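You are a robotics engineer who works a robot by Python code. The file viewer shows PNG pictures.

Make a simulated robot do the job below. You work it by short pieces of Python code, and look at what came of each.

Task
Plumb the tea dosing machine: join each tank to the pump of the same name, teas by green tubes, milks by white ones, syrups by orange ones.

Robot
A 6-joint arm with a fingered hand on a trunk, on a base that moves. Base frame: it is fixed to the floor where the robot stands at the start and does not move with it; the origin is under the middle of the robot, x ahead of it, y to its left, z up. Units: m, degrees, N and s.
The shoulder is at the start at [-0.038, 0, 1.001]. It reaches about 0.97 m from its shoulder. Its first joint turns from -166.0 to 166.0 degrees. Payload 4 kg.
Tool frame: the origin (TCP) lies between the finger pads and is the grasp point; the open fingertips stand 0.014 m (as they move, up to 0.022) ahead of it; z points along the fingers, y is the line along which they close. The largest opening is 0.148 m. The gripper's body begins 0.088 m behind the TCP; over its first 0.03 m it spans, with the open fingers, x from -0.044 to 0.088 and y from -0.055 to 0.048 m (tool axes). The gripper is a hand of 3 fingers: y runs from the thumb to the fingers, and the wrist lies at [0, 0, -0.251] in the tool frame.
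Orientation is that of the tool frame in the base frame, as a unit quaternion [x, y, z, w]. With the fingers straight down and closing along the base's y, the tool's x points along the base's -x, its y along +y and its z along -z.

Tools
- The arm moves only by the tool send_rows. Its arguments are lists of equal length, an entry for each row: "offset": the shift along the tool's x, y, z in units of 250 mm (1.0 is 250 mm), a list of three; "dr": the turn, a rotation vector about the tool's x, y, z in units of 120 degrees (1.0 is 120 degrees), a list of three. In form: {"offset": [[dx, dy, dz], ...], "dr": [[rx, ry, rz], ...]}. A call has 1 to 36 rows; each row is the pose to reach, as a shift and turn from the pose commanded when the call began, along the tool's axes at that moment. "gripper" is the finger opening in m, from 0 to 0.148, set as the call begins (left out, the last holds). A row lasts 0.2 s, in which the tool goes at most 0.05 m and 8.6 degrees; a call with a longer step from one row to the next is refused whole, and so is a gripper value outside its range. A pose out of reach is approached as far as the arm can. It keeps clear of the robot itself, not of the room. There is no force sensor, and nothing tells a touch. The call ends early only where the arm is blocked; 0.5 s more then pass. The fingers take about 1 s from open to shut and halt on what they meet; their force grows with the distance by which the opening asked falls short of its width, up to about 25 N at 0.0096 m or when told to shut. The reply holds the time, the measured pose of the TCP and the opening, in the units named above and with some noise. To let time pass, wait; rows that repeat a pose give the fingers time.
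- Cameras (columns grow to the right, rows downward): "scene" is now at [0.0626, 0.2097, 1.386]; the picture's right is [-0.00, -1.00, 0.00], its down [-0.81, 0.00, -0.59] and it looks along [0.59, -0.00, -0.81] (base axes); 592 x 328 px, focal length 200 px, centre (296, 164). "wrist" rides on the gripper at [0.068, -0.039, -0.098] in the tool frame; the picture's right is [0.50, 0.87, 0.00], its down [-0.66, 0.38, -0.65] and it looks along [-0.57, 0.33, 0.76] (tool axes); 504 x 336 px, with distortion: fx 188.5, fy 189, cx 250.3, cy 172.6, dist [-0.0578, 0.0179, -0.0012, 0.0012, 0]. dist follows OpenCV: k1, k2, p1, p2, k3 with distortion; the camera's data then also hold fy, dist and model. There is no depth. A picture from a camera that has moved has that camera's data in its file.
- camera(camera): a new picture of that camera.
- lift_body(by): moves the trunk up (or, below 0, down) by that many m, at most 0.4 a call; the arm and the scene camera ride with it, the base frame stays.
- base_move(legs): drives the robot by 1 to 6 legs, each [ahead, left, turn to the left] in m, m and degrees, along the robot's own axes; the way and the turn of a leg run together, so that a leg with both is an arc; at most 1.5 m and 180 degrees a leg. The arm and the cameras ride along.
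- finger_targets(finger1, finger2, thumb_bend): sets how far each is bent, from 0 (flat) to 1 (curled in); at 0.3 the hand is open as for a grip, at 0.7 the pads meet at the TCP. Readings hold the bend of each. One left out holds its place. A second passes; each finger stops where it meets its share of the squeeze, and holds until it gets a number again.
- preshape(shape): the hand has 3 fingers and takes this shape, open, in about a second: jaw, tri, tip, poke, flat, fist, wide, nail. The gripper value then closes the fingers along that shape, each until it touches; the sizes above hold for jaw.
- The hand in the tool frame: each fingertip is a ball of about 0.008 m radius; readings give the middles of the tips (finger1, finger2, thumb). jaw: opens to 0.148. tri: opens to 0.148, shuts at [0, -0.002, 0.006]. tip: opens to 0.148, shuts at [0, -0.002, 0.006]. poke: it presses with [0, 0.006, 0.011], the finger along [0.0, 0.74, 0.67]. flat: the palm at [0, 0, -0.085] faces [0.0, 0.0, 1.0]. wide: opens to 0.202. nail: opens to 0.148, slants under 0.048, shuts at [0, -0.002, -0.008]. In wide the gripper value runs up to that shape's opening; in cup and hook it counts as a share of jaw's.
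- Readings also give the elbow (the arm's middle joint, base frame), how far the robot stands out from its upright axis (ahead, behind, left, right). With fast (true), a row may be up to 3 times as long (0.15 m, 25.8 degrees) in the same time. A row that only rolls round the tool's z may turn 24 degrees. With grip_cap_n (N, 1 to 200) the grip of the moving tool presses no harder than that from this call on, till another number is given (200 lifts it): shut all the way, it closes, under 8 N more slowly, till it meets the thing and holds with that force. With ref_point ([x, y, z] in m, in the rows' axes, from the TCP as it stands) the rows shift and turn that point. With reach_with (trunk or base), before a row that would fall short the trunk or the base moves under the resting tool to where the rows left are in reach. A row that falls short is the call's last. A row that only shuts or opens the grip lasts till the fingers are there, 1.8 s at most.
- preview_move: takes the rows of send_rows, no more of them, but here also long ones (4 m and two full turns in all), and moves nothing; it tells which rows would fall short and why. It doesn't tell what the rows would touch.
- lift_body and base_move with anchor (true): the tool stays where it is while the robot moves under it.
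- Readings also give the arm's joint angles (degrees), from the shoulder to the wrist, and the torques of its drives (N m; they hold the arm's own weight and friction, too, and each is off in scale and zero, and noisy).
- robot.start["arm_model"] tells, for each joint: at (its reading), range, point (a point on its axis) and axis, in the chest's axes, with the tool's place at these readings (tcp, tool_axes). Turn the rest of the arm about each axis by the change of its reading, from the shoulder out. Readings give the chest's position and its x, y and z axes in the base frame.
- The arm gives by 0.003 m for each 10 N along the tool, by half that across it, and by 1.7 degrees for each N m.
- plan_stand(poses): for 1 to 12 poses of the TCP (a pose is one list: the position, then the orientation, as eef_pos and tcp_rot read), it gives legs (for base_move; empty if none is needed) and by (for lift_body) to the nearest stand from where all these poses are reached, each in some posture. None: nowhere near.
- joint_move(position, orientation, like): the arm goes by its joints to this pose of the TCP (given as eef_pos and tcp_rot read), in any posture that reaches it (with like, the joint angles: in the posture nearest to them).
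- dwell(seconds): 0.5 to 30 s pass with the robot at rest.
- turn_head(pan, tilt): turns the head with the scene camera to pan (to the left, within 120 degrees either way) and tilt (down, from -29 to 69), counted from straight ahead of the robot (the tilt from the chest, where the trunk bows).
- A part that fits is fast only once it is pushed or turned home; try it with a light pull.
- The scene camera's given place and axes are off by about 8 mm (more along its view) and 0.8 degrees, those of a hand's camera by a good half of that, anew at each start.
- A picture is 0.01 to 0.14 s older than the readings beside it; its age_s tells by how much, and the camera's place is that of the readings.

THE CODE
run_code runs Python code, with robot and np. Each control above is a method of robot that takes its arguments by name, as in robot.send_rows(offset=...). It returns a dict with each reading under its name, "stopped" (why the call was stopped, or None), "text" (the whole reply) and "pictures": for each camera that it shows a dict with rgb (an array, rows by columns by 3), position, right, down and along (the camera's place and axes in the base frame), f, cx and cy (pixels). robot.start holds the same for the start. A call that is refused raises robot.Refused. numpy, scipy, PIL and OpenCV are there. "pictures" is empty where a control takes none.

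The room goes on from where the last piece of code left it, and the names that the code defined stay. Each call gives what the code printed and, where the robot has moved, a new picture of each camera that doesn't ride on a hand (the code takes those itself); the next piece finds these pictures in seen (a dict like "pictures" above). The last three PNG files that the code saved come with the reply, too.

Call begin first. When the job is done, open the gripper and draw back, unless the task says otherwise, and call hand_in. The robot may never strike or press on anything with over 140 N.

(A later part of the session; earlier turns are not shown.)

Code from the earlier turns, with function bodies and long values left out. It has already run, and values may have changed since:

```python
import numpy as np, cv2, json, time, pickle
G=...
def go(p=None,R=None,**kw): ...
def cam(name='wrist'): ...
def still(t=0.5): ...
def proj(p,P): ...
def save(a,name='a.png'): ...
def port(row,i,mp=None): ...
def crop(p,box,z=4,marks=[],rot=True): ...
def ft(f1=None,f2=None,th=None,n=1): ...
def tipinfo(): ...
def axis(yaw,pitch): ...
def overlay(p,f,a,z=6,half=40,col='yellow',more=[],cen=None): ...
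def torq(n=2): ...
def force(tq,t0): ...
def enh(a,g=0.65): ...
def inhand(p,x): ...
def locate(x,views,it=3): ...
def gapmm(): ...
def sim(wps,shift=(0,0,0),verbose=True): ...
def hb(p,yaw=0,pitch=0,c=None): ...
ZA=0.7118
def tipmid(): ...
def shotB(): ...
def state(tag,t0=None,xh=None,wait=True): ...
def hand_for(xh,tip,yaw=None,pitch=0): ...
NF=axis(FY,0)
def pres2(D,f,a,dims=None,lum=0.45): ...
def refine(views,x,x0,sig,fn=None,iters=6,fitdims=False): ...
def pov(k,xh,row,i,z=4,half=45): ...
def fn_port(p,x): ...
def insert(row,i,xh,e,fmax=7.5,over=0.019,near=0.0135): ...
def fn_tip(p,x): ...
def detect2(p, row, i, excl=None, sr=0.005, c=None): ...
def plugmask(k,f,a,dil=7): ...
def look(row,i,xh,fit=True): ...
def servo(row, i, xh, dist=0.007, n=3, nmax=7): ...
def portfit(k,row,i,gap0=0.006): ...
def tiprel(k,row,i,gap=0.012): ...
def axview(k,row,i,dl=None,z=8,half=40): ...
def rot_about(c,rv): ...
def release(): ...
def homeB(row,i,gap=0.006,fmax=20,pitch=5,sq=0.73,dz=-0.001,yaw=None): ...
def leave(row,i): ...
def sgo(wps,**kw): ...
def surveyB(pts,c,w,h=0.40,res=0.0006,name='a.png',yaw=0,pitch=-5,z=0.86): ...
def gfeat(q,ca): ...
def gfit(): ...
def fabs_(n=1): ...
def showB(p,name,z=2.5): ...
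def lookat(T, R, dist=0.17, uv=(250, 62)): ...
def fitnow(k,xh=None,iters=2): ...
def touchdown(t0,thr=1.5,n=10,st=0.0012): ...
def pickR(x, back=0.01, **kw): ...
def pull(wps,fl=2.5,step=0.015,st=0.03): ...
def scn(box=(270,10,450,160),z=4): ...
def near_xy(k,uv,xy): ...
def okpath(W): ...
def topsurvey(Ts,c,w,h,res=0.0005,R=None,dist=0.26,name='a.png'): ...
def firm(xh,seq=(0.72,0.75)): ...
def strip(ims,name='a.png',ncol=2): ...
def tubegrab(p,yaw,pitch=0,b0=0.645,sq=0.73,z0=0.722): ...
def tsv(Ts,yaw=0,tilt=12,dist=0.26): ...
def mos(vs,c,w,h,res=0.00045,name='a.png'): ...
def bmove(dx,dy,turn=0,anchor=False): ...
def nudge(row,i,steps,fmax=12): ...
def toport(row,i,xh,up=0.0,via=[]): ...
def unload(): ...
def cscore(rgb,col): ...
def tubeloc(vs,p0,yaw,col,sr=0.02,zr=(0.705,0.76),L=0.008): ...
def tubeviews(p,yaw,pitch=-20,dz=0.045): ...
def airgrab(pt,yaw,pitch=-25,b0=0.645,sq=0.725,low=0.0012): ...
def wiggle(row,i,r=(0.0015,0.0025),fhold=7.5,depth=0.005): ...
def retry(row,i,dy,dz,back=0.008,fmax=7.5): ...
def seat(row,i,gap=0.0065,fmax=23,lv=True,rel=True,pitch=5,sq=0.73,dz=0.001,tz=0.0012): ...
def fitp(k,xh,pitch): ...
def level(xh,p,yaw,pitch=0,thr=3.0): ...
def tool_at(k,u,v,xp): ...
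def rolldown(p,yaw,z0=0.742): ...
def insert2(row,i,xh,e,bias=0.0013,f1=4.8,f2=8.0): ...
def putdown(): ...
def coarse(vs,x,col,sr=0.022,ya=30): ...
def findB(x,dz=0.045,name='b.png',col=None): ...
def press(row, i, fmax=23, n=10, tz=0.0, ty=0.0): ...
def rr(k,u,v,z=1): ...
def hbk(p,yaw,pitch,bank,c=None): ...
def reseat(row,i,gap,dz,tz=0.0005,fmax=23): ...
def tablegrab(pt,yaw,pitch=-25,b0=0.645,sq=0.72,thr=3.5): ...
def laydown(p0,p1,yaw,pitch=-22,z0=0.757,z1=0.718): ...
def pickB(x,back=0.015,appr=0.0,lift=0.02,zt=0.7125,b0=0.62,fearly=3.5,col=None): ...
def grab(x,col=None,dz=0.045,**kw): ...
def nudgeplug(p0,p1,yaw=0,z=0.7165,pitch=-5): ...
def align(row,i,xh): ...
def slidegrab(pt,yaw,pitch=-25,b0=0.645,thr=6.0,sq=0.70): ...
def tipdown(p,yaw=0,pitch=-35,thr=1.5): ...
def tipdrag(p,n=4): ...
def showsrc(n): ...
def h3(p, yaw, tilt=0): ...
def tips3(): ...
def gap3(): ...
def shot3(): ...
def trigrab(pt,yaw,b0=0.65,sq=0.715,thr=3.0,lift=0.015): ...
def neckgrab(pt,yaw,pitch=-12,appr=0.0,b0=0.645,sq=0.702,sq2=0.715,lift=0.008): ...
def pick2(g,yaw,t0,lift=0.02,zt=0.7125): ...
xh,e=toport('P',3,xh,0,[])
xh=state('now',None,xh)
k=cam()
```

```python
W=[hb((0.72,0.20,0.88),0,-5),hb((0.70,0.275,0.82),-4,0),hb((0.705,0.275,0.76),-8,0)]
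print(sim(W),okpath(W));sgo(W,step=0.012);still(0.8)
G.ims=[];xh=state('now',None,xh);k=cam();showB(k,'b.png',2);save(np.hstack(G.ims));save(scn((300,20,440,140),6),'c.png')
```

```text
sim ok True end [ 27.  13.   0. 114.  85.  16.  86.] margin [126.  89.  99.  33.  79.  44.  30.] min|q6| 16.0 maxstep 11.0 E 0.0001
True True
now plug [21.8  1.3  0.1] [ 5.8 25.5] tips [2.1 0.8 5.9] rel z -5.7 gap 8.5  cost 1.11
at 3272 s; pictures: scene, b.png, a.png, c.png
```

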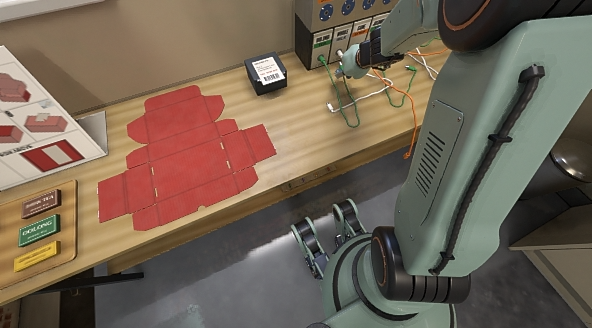

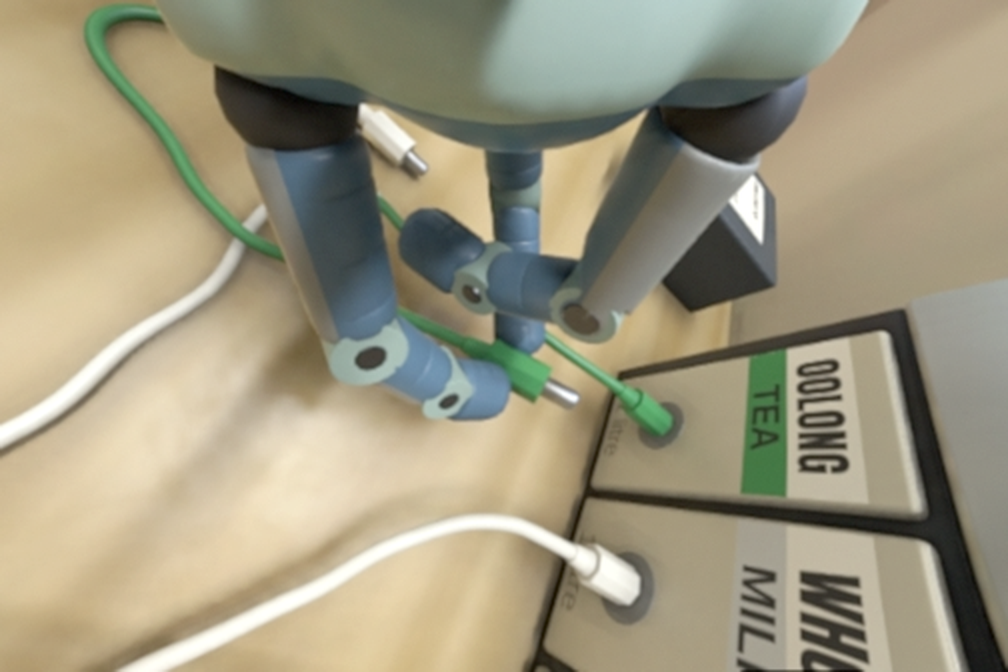

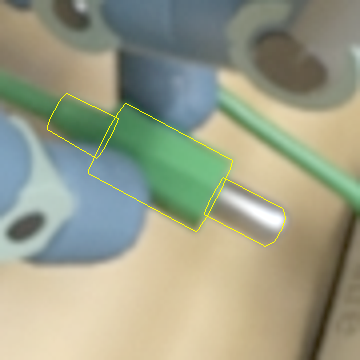

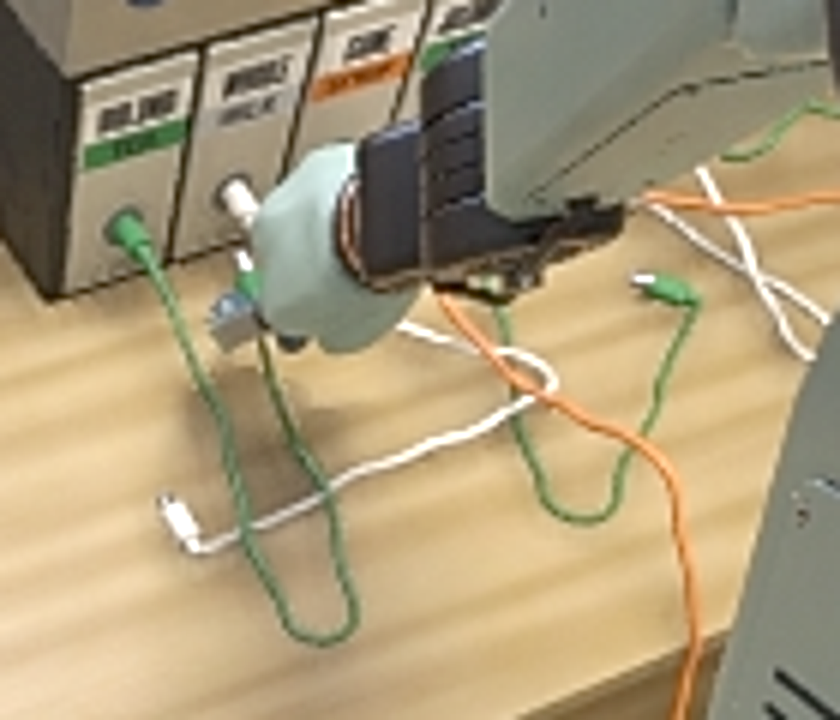

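```python
bmove(0,0.11,anchor=True)
G.ims=[];yw_=-10;g=np.array([0.726,0.262,0.735]);sgo([hb(g,yw_,0)],step=0.01);still();t0=torq(2);shotB()
g[2]=0.722;go(*hb(g,yw_,0),step=0.005)
for i in range(10):
    g[2]-=0.0012;go(*hb(g,yw_,0));F=force(torq(2),t0)
    if F[2]>2.5: break
print(g.round(4),tipmid().round(4),F.round(1),gapmm());shotB()
go(G.cp+[0,0,0.0007]);ft(0.70,0.70);ft(0.675,0.675);ft(0.655,0.655);still();k=shotB()
x=np.array([g[0]+0.021*np.cos(np.radians(yw_)),g[1]+0.021*np.sin(np.radians(yw_)),ZA,yw_+3,0])
x2=coarse([k],x,'g',0.015,20);x2=locate(x2,[k]);x2=refine([k],x2,x2,[.004,.004,.0003,8,0.3],iters=3);print(x2.round(4),tipmid().round(4))
G.ims.append(enh(overlay(k,x2[:3],axis(*x2[3:]),4,45)));save(np.hstack(G.ims))
```

```text
None [-0.0084, 0.609, 16.1] chest [0.108 0.591 0.882] pinch [0.705 0.274 0.76 ] [38.7, 20.7, 0.0, 101.8, 73.0, 26.1, 91.5]
[0.726 0.262 0.71 ] [0.7308 0.262  0.7148] [ 1.9 -1.3  3.4] 8.778619816285165
coarse [ 6.177451e+02  7.397000e-01  2.591000e-01 -1.200000e+01]
[  0.7379   0.2598   0.7111 -11.6414  -0.4557] [0.7251 0.2625 0.7146]
at 3292 s; pictures: scene, a.png
```

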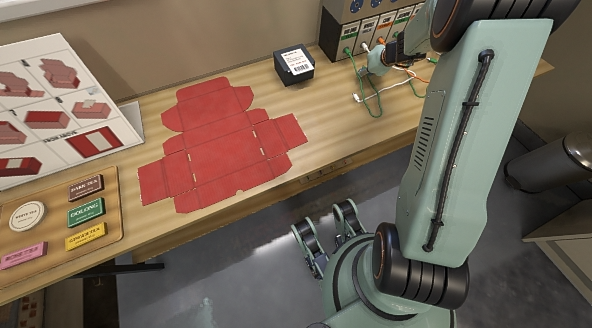

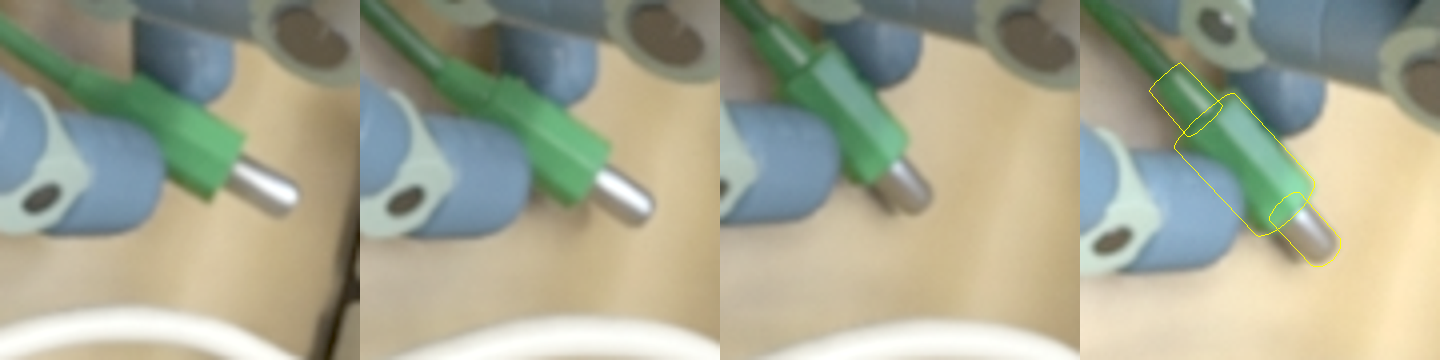

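```python
go(G.cp+[0,0,0.006],step=0.004)
g=x2[:3]-0.013*axis(x2[3],0);g[2]=0.7185;sgo([hb(g,x2[3])],step=0.004)
xh=pick2(g,x2[3],t0);xh=firm(xh,(0.75,))
```

```text
down 0.7136 [0.7243 0.2631 0.7142] [ 2.  -1.   1.6]
shut 10.1 [0.7299 0.2654 0.7142] [-0.6 -1.1  3.6]
shut 10.0 [0.7288 0.2671 0.715 ] [ 2.3 -1.6  1.2]
up plug [17.   5.8 -0.3] [  0.9 -17.5] tips [-0.   5.4  2.5] rel z -2.8 gap 8.9 [-0.3  0.   0.6] cost 1.15
sq 0.75 plug [22.8  1.   6.6] [ 6.4 -8.7] tips [4.2 1.  8. ] rel z -1.5 gap 9.3  cost 1.00
r [11.6 13.7 27.9] z [  5.5   5.6 -38.4] gap 9.3 mid [-1.1 -0.4  5.5] bend [0.69, 0.69, 1.0]
at 3307 s; pictures: scene, a.png
```

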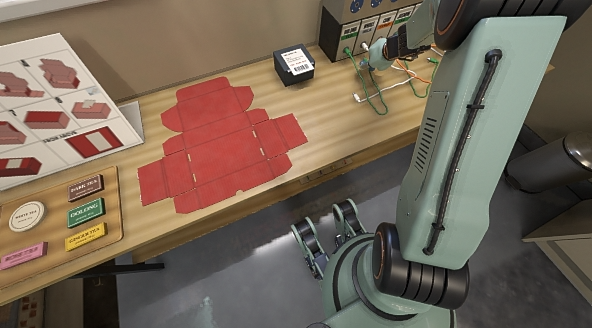

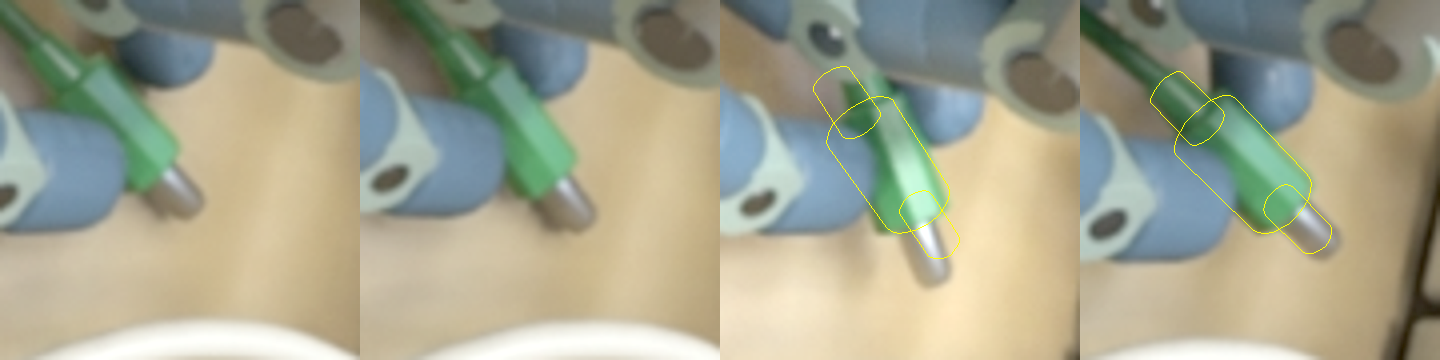

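```python
putdown()
go(G.cp+[0,0,0.025],step=0.01)
x=findB(np.array([0.747,0.26,ZA,-8,0.]),0.05,col='g')
```

```text
coarse [ 8.31342e+02  7.54000e-01  2.58600e-01 -8.00000e+00]
plug [ 0.7513  0.259   0.7118 -7.3108 -0.5021] 1.08
at 3325 s; pictures: scene, b.png
```

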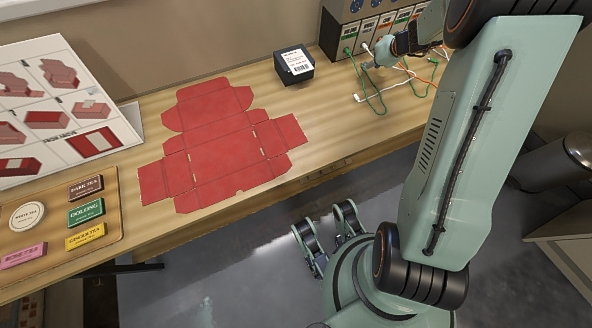

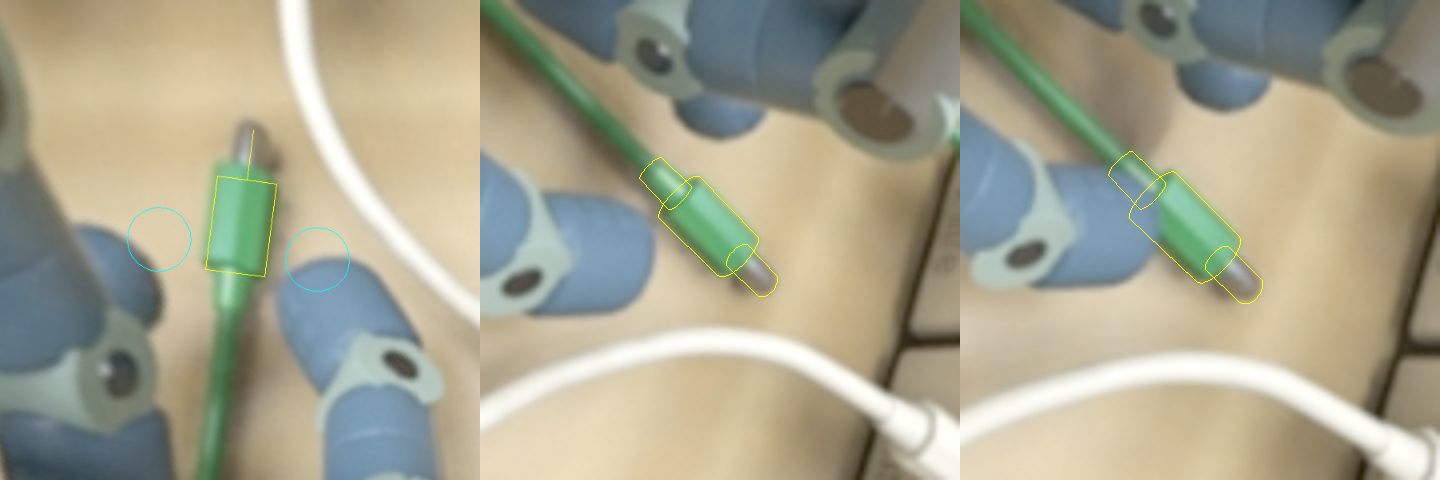

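```python
xh=pickB(x,back=0.0125,col='g');xh=firm(xh,(0.75,))
```

```text
coarse [ 7.622184e+02  7.534000e-01  2.604000e-01 -7.310800e+00]
recheck 0.1 1.1 0.1
down 0.7136 [0.7383 0.2618 0.7147] [ 1.5 -0.8  1.7]
shut 11.3 [0.7407 0.2623 0.7148] [ 0.2 -1.   2.9]
shut 10.8 [0.7454 0.2607 0.7159] [-0.7 -0.4  0.2]
up plug [15.5  0.6  2.8] [ 2.3 -2. ] tips [ 2.6 -0.4  5. ] rel z -2.2 gap 10.8 [-1.2  0.2  1. ] cost 0.82
sq 0.75 plug [15.9  0.7  3.6] [ 2.2 -0.6] tips [ 2.7 -0.1  5.5] rel z -1.9 gap 8.0  cost 0.83
r [12.3 12.1 27.6] z [  7.5   5.6 -41. ] gap 8.0 mid [0.  2.4 6.6] bend [0.67, 0.68, 1.0]
at 3342 s; pictures: scene, a.png
```

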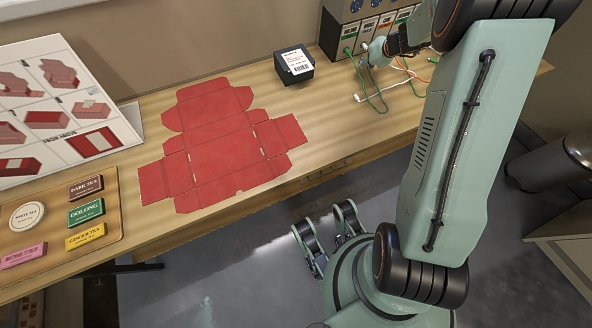

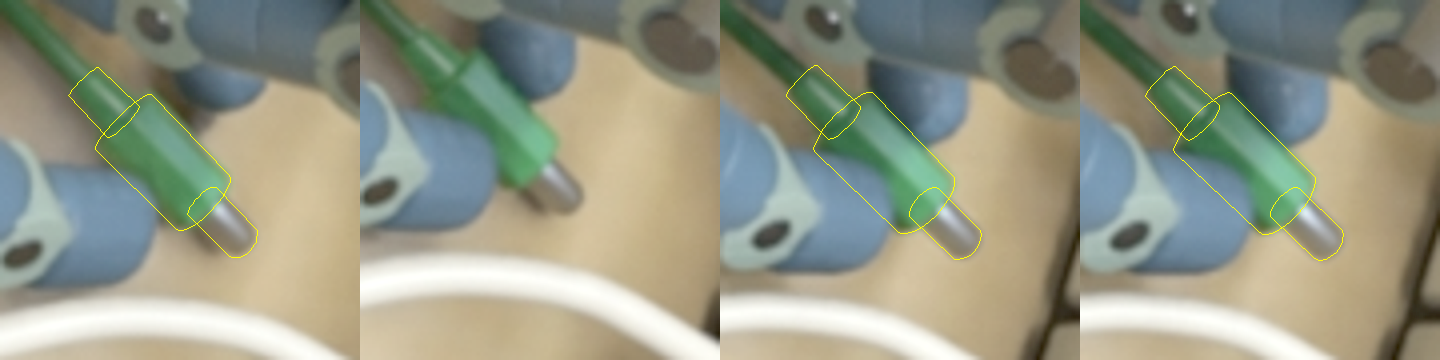

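```python
sgo([hb((0.73,0.268,0.755),0,0)],step=0.012)
bmove(0,-0.10,anchor=True)
xh,e=toport('P',3,xh,0,[hb((0.73,0.26,0.83),0,0),hb((0.74,0.19,0.89),0,0)])
print(xh,e)
```

```text
None [0.0193, 0.5113, 16.2] chest [0.108 0.49  0.881] pinch [0.729 0.268 0.757] [30.0, 17.7, 0.0, 106.2, 76.6, 24.1, 86.8]
sim ok True end [ 39.  26.   0.  67.  42.  48. 125.] margin [121.  92.  99.  41.  87.  67.  47.] min|q6| 24.0 maxstep 6.0 E 0.0
 hand [16.8  0.7  2.9] [2.5 0.9] port ([0.5, -0.7], 0.92, 1.0) tip-port [-29.6  -1.2   1.1] axis [1.4 1.5] gap 8.0
 hand [16.9  1.4  1.9] [3.2 1.2] port ([0.5, 0.4], 0.91, 1.0) tip-port [-21.4   0.1  -4.4] axis [2.1 1.3] gap 8.0
 hand [16.8  1.2  2.5] [4.5 0.2] port ([0.6, -0.8], 0.9, 0.98) tip-port [-16.2   0.4  -1.1] axis [ 2.8 -0.4] gap 8.0
 fits [[16.8, 0.7, 2.9, 3.0, 0.1], [17.0, 1.5, 1.7, 3.9, 0.1], [17.1, 1.7, 1.6, 4.7, 0.1]]
 mean [17.   1.5  1.7] [3.9 0.1]
 hand [17.   1.5  1.7] [3.9 0.1] port ([1.0, -1.1], 0.9, 0.9) tip-port [-9.7 -0.7 -2. ] axis [1.2 0.2] gap 8.0
 hand [17.   1.5  1.7] [3.9 0.1] port ([0.4, -0.2], 0.9, 0.88) tip-port [-8.6  0.  -0.6] axis [1.1 0.3] gap 8.0
 hand [17.   1.5  1.7] [3.9 0.1] port ([0.3, 0.5], 0.89, 0.86) tip-port [-6.5  0.3 -1. ] axis [1.2 0.2] gap 8.0
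[1.70197988e-02 1.54052988e-03 1.66941127e-03 3.88208304e+00
 9.96009315e-02] [-0.007  0.     0.   ]
at 3365 s; pictures: scene, c.png
```

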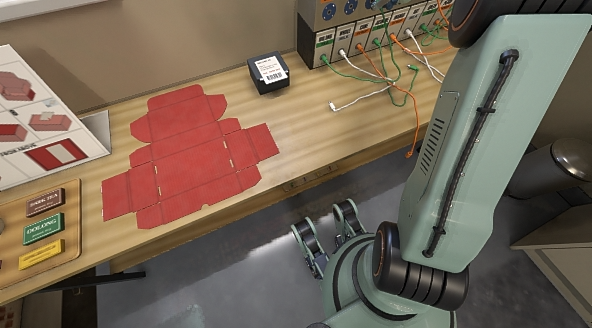

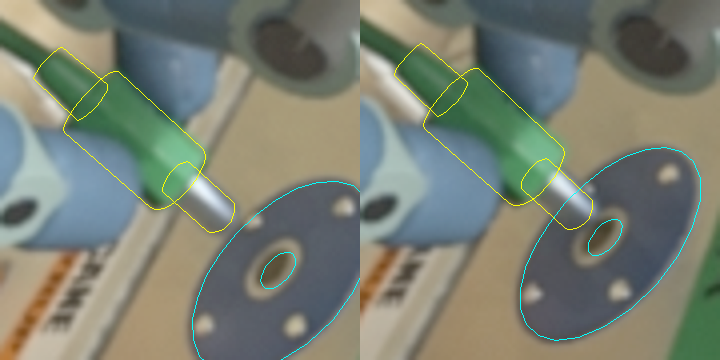

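```python
d=insert2('P',3,xh,e,bias=0.0016)
```

```text
-4.0:[0.3, 0.0, -0.5] -2.5:[0.7, 0.1, 0.1] -1.0:[-0.0, 0.1, -0.1] 0.5:[-0.3, 0.2, 0.4] 2.0:[-1.0, 0.1, -0.5] 3.5:[-1.2, 0.1, -1.2] 5.0:[-4.9, 0.5, -1.0]
stage1 tips [-25.1  -0.4   0.3] front est -10.2 gap 9.1
at 3371 s; pictures: scene, a.png
```

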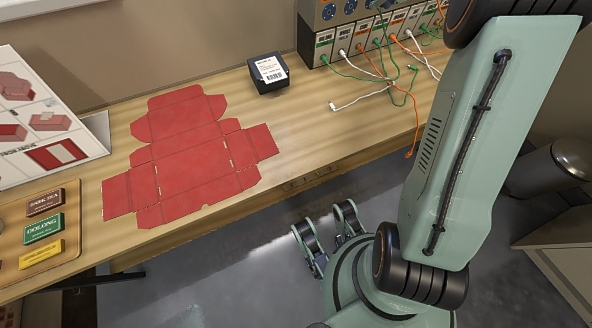

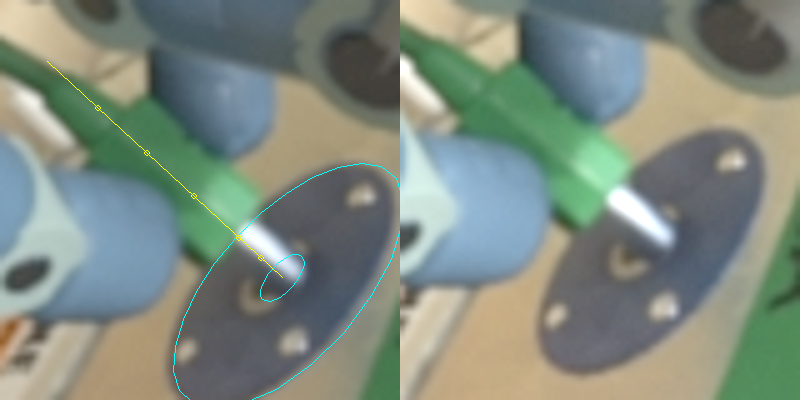

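```python
P=port('P',3);k=cam();m,dl=tiprel(k,'P',3,0.008);print(m,dl)
c=proj(k,P+dl);print(c)
marks=[(proj(k,np.array([P+dl+[0,dy,-0.008],P+dl+[0,dy,0.008]])),0,'yellow') for dy in (-0.004,0,0.004)]+[(proj(k,np.array([P+dl+[0,-0.008,dz],P+dl+[0,0.008,dz]])),0,'magenta') for dz in (-0.004,0,0.004)]
ci=c.astype(int);box=(ci[0]-22,ci[1]-22,ci[0]+22,ci[1]+22)
save(np.hstack([enh(crop(k,box,14)),enh(crop(k,box,14,marks))]))
```

```text
[-0.0250577  -0.00039978  0.00033161] [ 0.00000000e+00 -9.31488413e-05  1.37100607e-03]
[230.17217148 134.09733362]
at 3371 s; pictures: a.png
```

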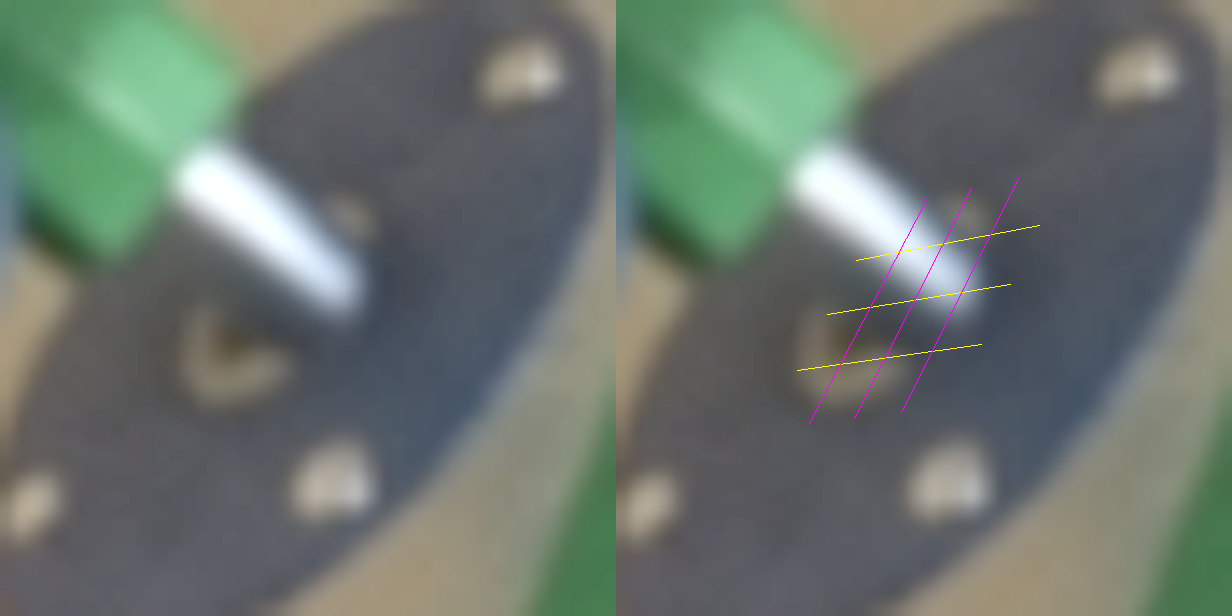

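```python
G.etol=0.03;go(G.cp-NF*0.012,step=0.004);G.etol=0.012;still()
G.ims=[];xh2=state('now',None,xh);k=cam();i0=axview(k,'P',3,None,5);save(np.hstack([cv2.resize(G.ims[0],(400,400)),i0]))
```

```text
now plug [16.5  0.9  2.3] [ 5.7 -2.5] tips [ 2.4 -0.6  5.6] rel z -3.3 gap 8.3  cost 1.13
at 3375 s; pictures: scene, a.png
```

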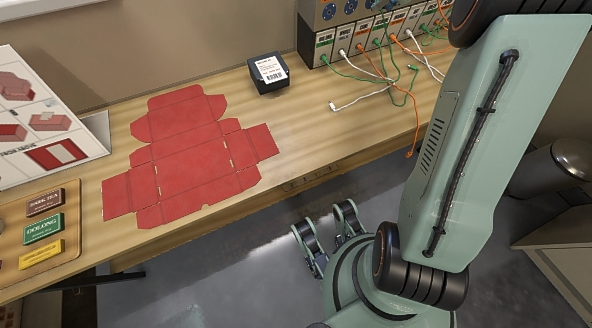

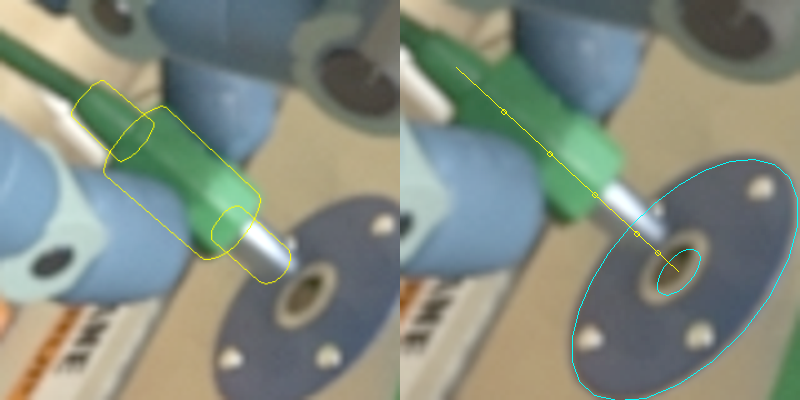

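```python
xpick=np.array([0.0159,0.0007,0.0036,2.2,-0.6])
def fitpitch(k,xp,ps=(0,5,10),sg=(0.001,0.0005,0.0006,1.0,15)):
    G.usefm=True;out=[]
    for p_ in ps:
        x0=np.r_[xp[:4],p_];x=refine([k],x0,x0,sg,fn=inhand,iters=4);out.append((G.fit['cost'],x))
    c,x=min(out,key=lambda t:t[0]);print('pitchfit',(x[:3]*1000).round(1),x[3:].round(1),[round(o[0],2) for o in out],[round(o[1][4],1) for o in out]);return x
go(G.cp-NF*0.02+[0,0,-0.012],step=0.008);still()
k=cam();xa=fitpitch(k,xpick);xb,_=fitnow(k,xh);print(xb,G.fit['cost'])
save(np.hstack([enh(overlay(k,*inhand(k,x_),7,40)) for x_ in (xa,xb)]))
```

```text
pitchfit [16.4  0.7  2.3] [4.1 2. ] [1.08, 1.08, 1.09] [np.float64(2.0), np.float64(2.0), np.float64(2.0)]
[ 1.66245305e-02  7.48127837e-04  2.12386807e-03  6.13394685e+00
 -1.62638775e+00] 1.071252457465194
at 3378 s; pictures: scene, a.png
```

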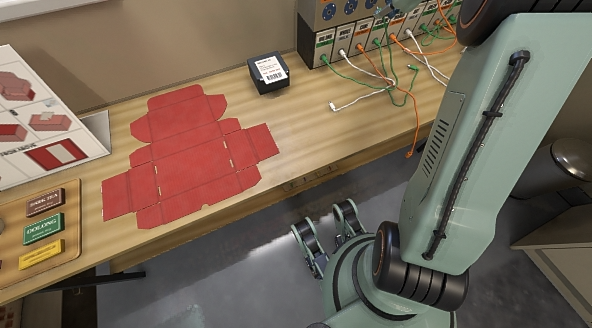

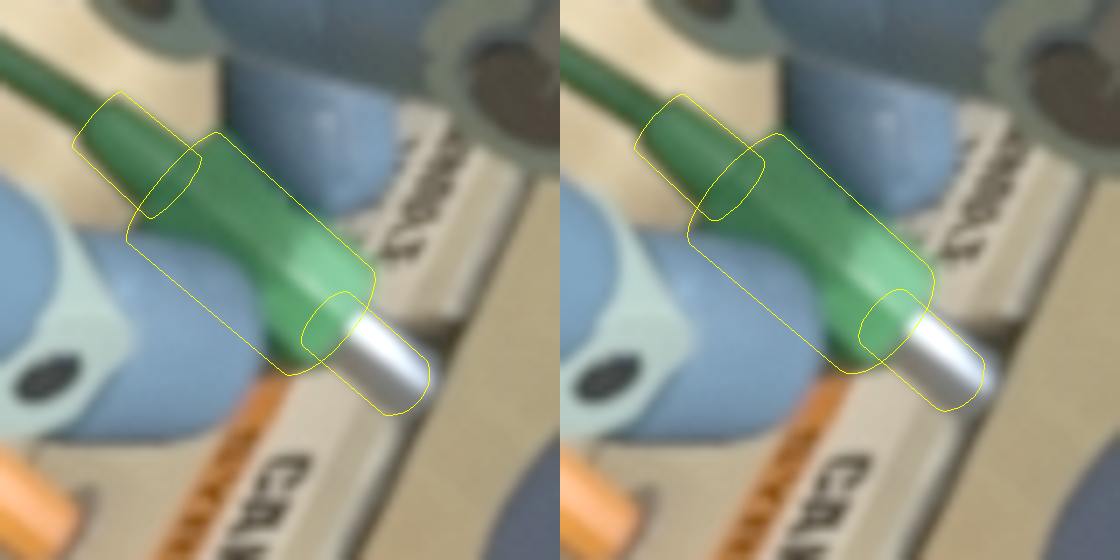

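```python
def align2(row,i,xm):
    P=port(row,i);G.dl=np.zeros(3);G.ims=[]
    sgo([hand_for(xm,P-0.02*NF)],step=0.01);still();k,_,e=look(row,i,xm,fit=False);G.ims.append(pov(k,xm,row,i))
    sgo([hand_for(xm,P+G.dl-0.010*NF)],step=0.01);still()
    C=[]
    for it in range(3):
        k,_,e=look(row,i,xm,fit=False);C.append(G.cp-e);c=np.mean(C,0)
        go(c-NF*(0.0085,0.007,0.007)[it]);still()
    G.ims.append(pov(k,xm,row,i));G.klast=k;save(np.hstack(G.ims),'c.png')
    return xm,np.array([-0.007,0,0])
xc=fitpitch(k,np.array([0.0163,0.0006,0.0028,2.2,5]),ps=(5,),sg=(0.001,0.0004,0.0004,0.15,15))
save(enh(overlay(k,*inhand(k,xc),7,40)))
xh,e=align2('P',3,xc)
```

```text
pitchfit [16.3  0.7  2.2] [2.3 5.1] [1.09] [np.float64(5.1)]
 hand [16.3  0.7  2.2] [2.3 5.1] port ([1.0, -0.8], 0.9, 1.0) tip-port [-20.2  -2.2  -1.1] axis [ 1.  -0.1] gap 8.3
 hand [16.3  0.7  2.2] [2.3 5.1] port ([1.4, -0.5], 0.89, 0.94) tip-port [-10.4  -0.6  -3. ] axis [ 1. -0.] gap 8.3
 hand [16.3  0.7  2.2] [2.3 5.1] port ([1.0, 0.5], 0.88, 0.9) tip-port [-8.   0.5  0.2] axis [ 1. -0.] gap 8.3
 hand [16.3  0.7  2.2] [2.3 5.1] port ([0.1, 1.7], 0.86, 0.88) tip-port [-6.   0.4 -1. ] axis [ 1. -0.] gap 8.3
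at 3386 s; pictures: scene, a.png, c.png
```

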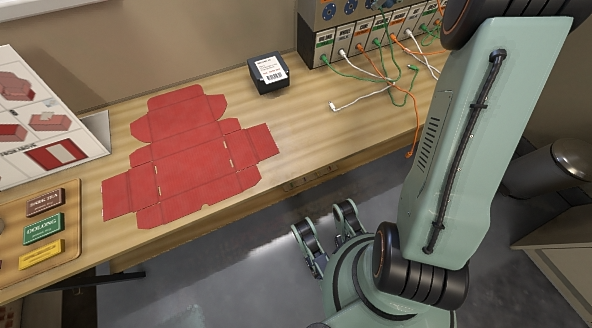

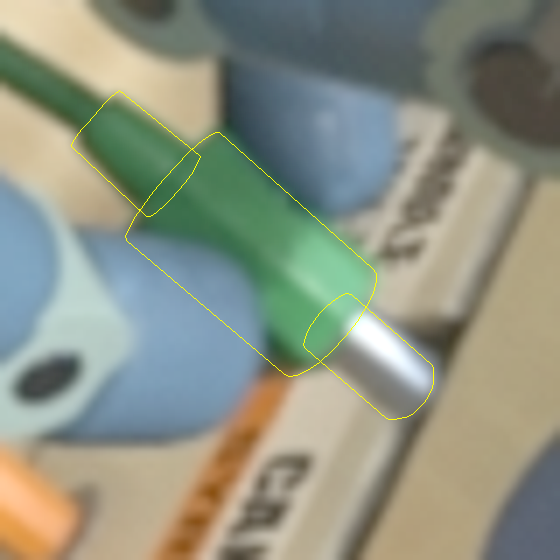

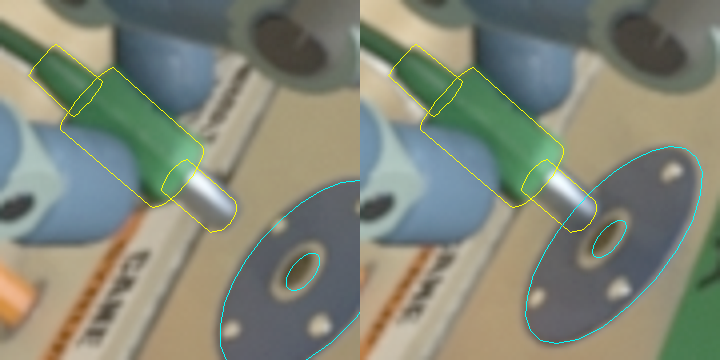

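```python
go(G.cp+[0,0,-0.001])
d=insert2('P',3,xh,e,bias=0.0008)
```

```text
-4.0:[-0.2, -0.2, 0.3] -2.5:[-0.6, 0.2, 0.9] -1.0:[0.2, -0.1, -0.4] 0.5:[-0.2, -0.0, 0.3] 2.0:[-1.1, 0.0, -0.7] 3.5:[-2.7, 0.4, -1.2] 5.0:[-2.9, 0.9, -1.6] 6.5:[-3.6, 0.7, -1.4] 8.0:[-4.5, 0.9, -1.9] 9.5:[-3.8, 0.7, -2.1] 11.0:[-5.1, 0.7, -1.8]
stage1 tips [-18.7  -0.6  -0.1] front est -5.1 gap 9.0 
12.5:[-6.3, 1.2, -1.6] 14.0:[-8.7, 0.8, -1.1]
stage2 tips [-16.7   0.6  -0.3] gap 9.3
at 3395 s; pictures: scene, a.png
```

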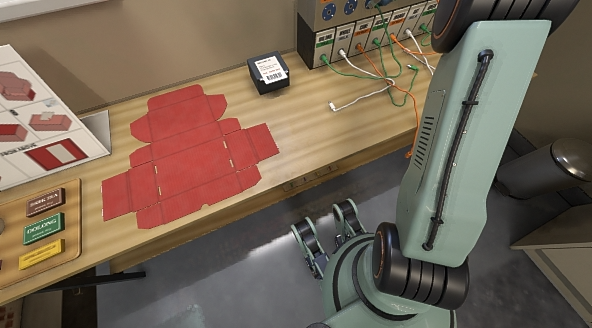

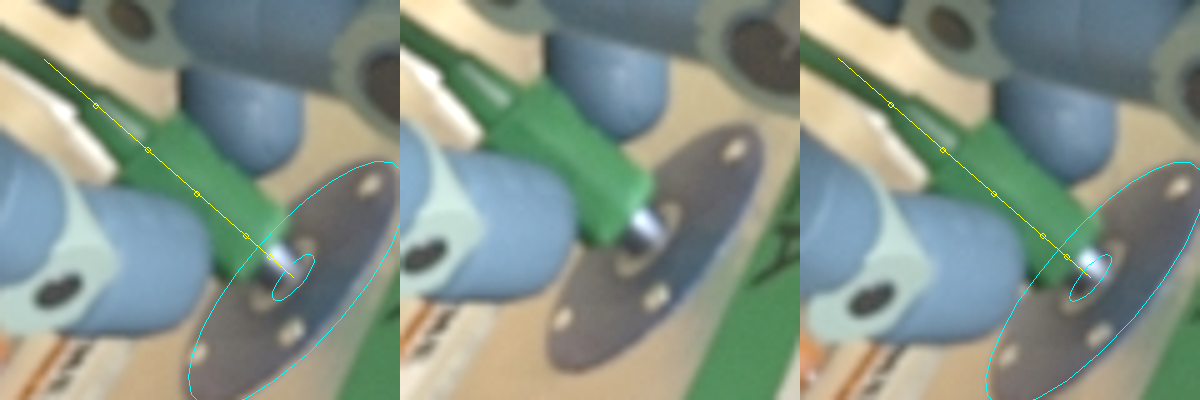

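```python
seat('P',3,0.0052,dz=-0.0012,tz=0.0005)
```

```text
closed [-37.6  -0.3  -0.4] gap 2.3 [-3.7 -0.  -0.8]
-4@-38.0 -8@-36.9 -10@-36.5 -12@-35.8 -12@-34.5 -11@-34.0 -12@-31.3 -12@-30.5 -15@-30.5 -16@-30.0 -18@-29.9 -19@-31.0 -22@-28.9 -21@-28.9 -22@-28.8 -21@-28.8 | last [-21.2   2.8  -4.4] [-28.8   0.1   0.1] gap 2.1
at 3419 s; pictures: scene, a.png, b.png
```

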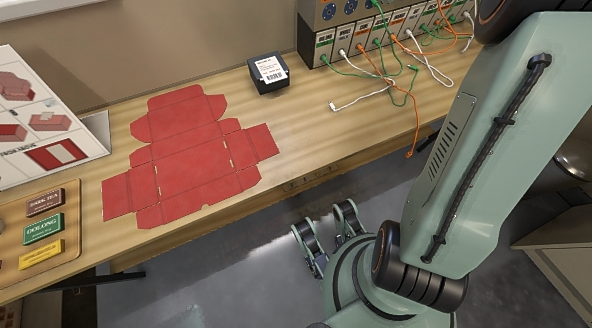

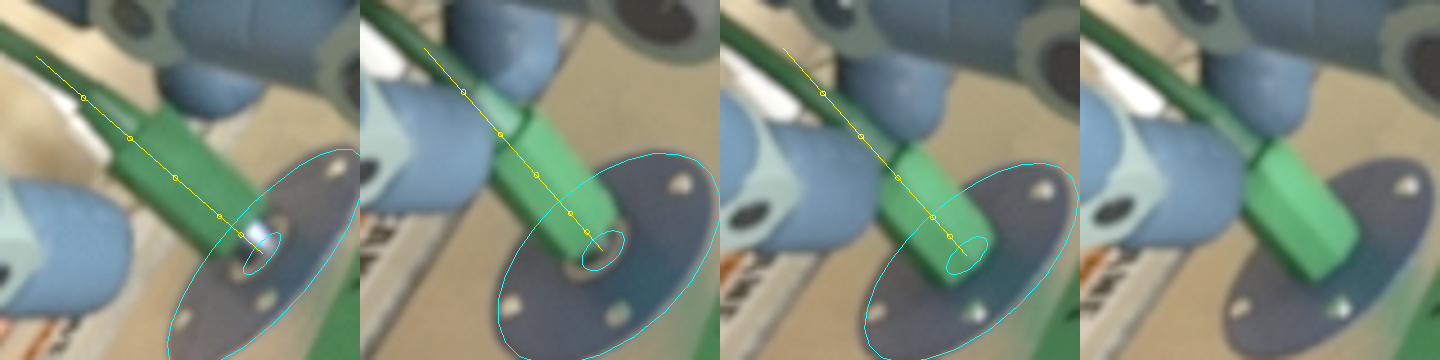

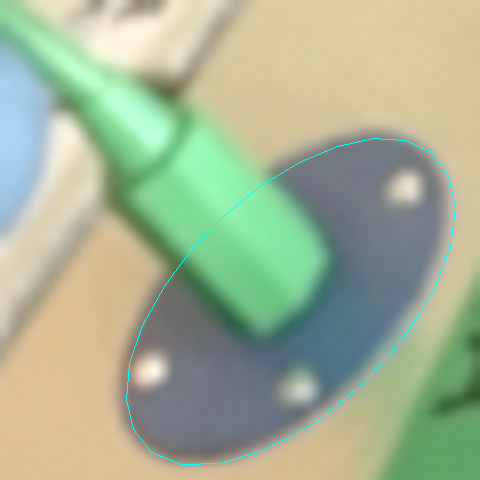

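```python
W=[hb((0.66,0.153,0.96),0,0)];print(sim(W),okpath(W));sgo(W);still()
save(scn((300,0,480,140),6),'c.png')
bmove(0,-0.20)
vs=tsv([(0.64,-0.02)],dist=0.28)
showB(vs[0],'b.png')
mos(vs,(0.66,0.02,ZA),0.36,0.34,res=0.00038);
```

```text
sim ok True end [ 51.   9.   0.  87.  50.  55. 111.] margin [113.  93.  99.  60. 112.  60.  59.] min|q6| 50.0 maxstep 2.0 E 0.0
True True
None [0.0776, 0.3244, 16.2] chest [0.113 0.289 0.882] pinch [ 0.663 -0.045  0.958] [51.0, 8.9, 0.0, 87.6, 50.0, 54.8, 110.2]
at 3426 s; pictures: scene, c.png, b.png, a.png
```

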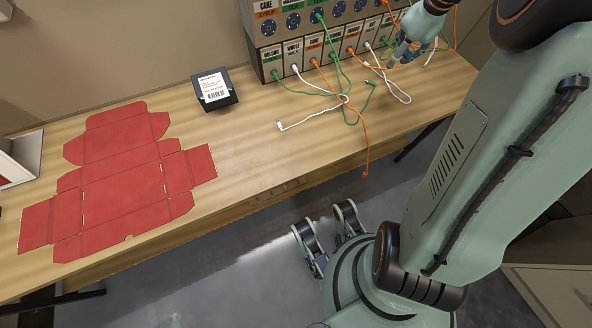

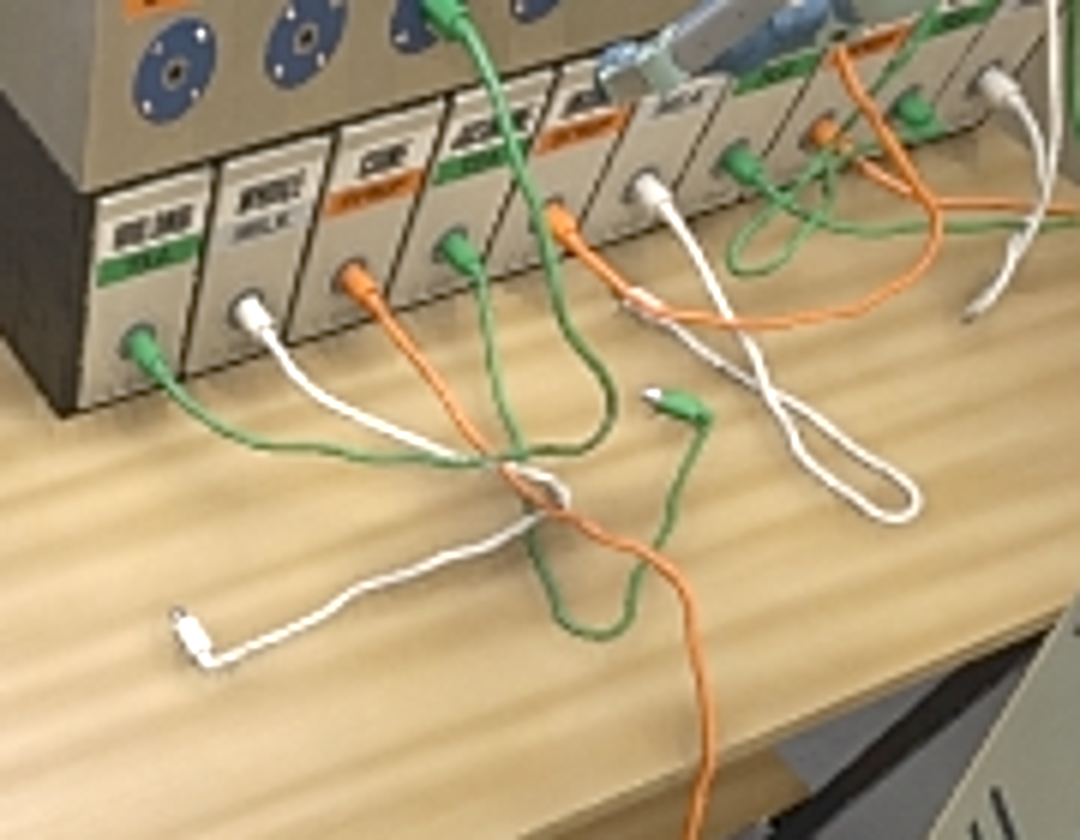

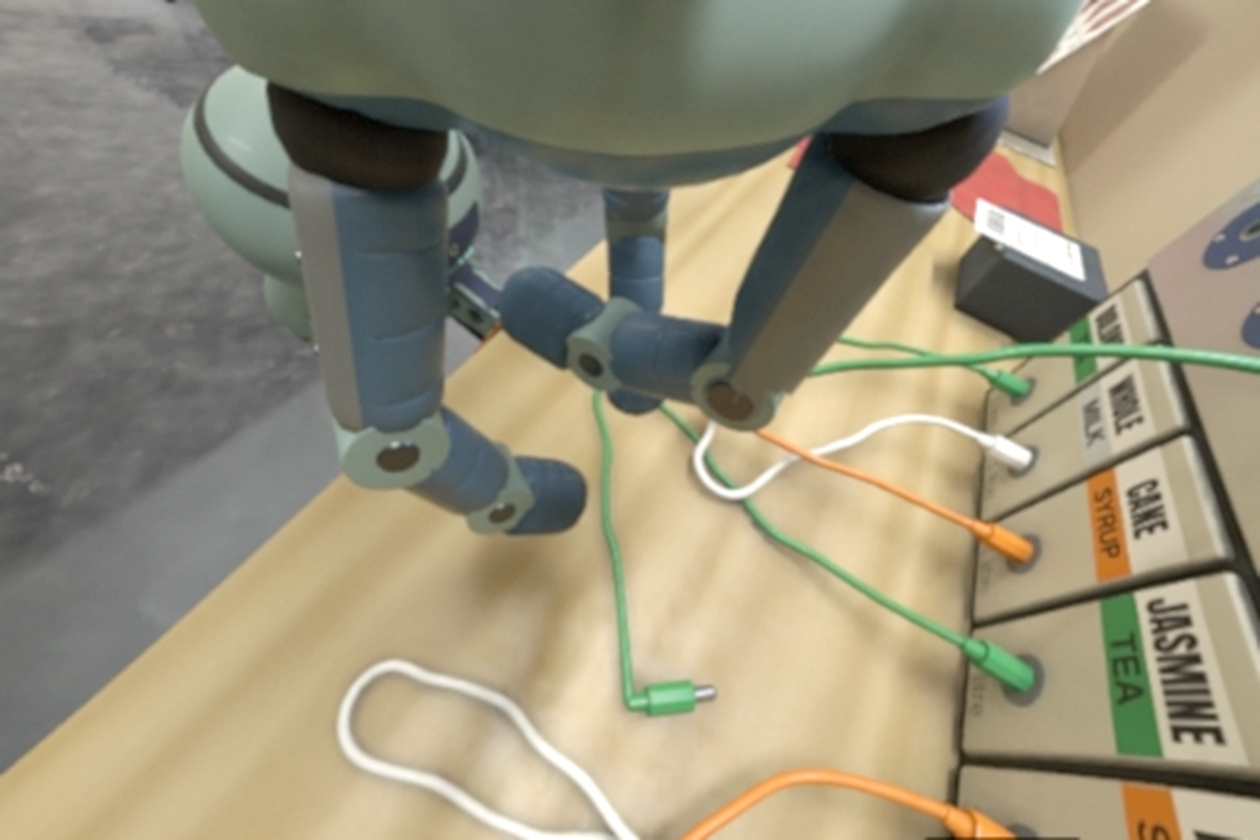

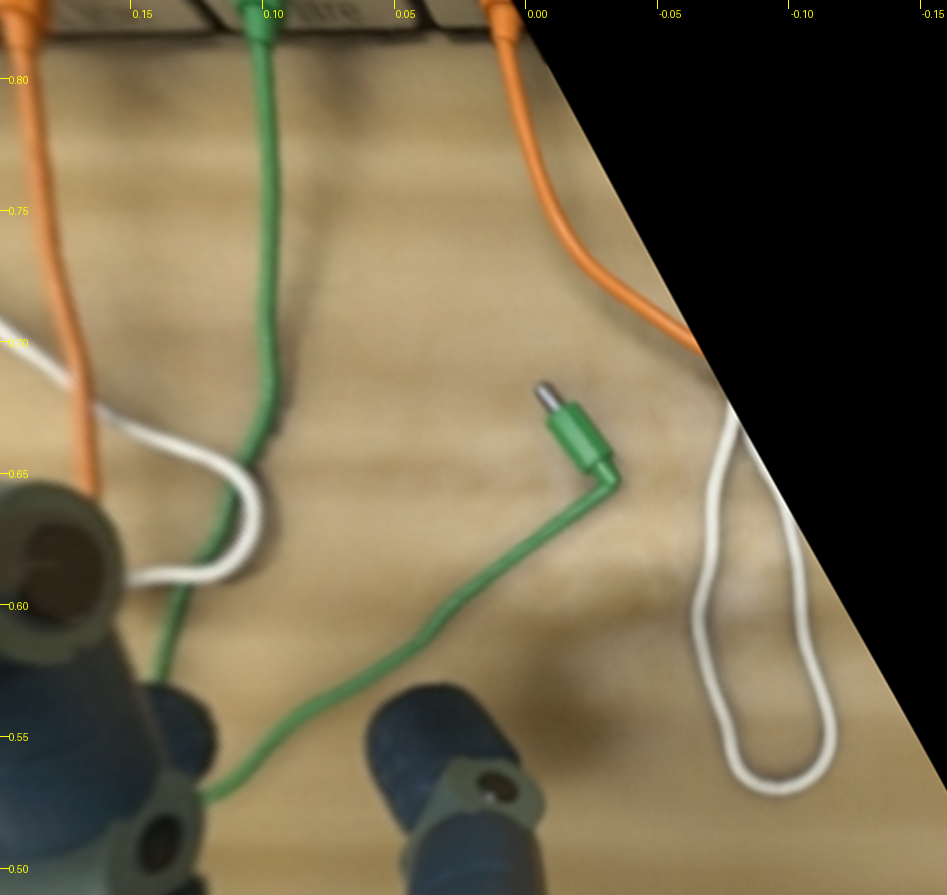

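```python
W=[hb((0.62,-0.04,0.82),25,-10)];print(sim(W),okpath(W));sgo(W)
x=findB(np.array([0.674,-0.012,ZA,31,0.]),0.05,col='g')
xh=pickB(x,back=0.0125,col='g');xh=firm(xh,(0.75,));xpick=xh.copy()
```

```text
sim ok True end [51. 19.  0. 91. 47. 61. 82.] margin [113.  92.  99.  53. 117.  54.  40.] min|q6| 57.0 maxstep 6.0 E 0.0
True True
coarse [ 8.001199e+02  6.740000e-01 -1.270000e-02  3.600000e+01]
plug [ 6.72400e-01 -1.30000e-02  7.11200e-01  3.68475e+01 -1.19900e-01] 1.13
coarse [ 7.812982e+02  6.738000e-01 -1.160000e-02  3.684750e+01]
recheck -0.1 -0.3 -1.8
down 0.7136 [ 0.6619 -0.0207  0.7147] [ 1.  -0.1  1.6]
shut 10.6 [ 0.664  -0.0196  0.7153] [ 0.6 -0.2  2.6]
shut 9.0 [ 0.6656 -0.0177  0.7149] [ 1.  -0.2 -1.1]
up plug [15.4  1.6  2. ] [ 3.2 -2.1] tips [2.3 0.4 4.8] rel z -2.8 gap 9.0 [ 0.4 -0.4 -0.4] cost 0.92
sq 0.75 plug [15.8  1.6  2.6] [ 2.6 -1.3] tips [3.6 0.6 6.6] rel z -4.0 gap 9.1  cost 0.95
r [11.9 13.3 27.8] z [  6.4   6.1 -39.2] gap 9.1 mid [-0.6  1.   6.2] bend [0.68, 0.67, 1.0]
at 3446 s; pictures: scene, b.png, a.png
```

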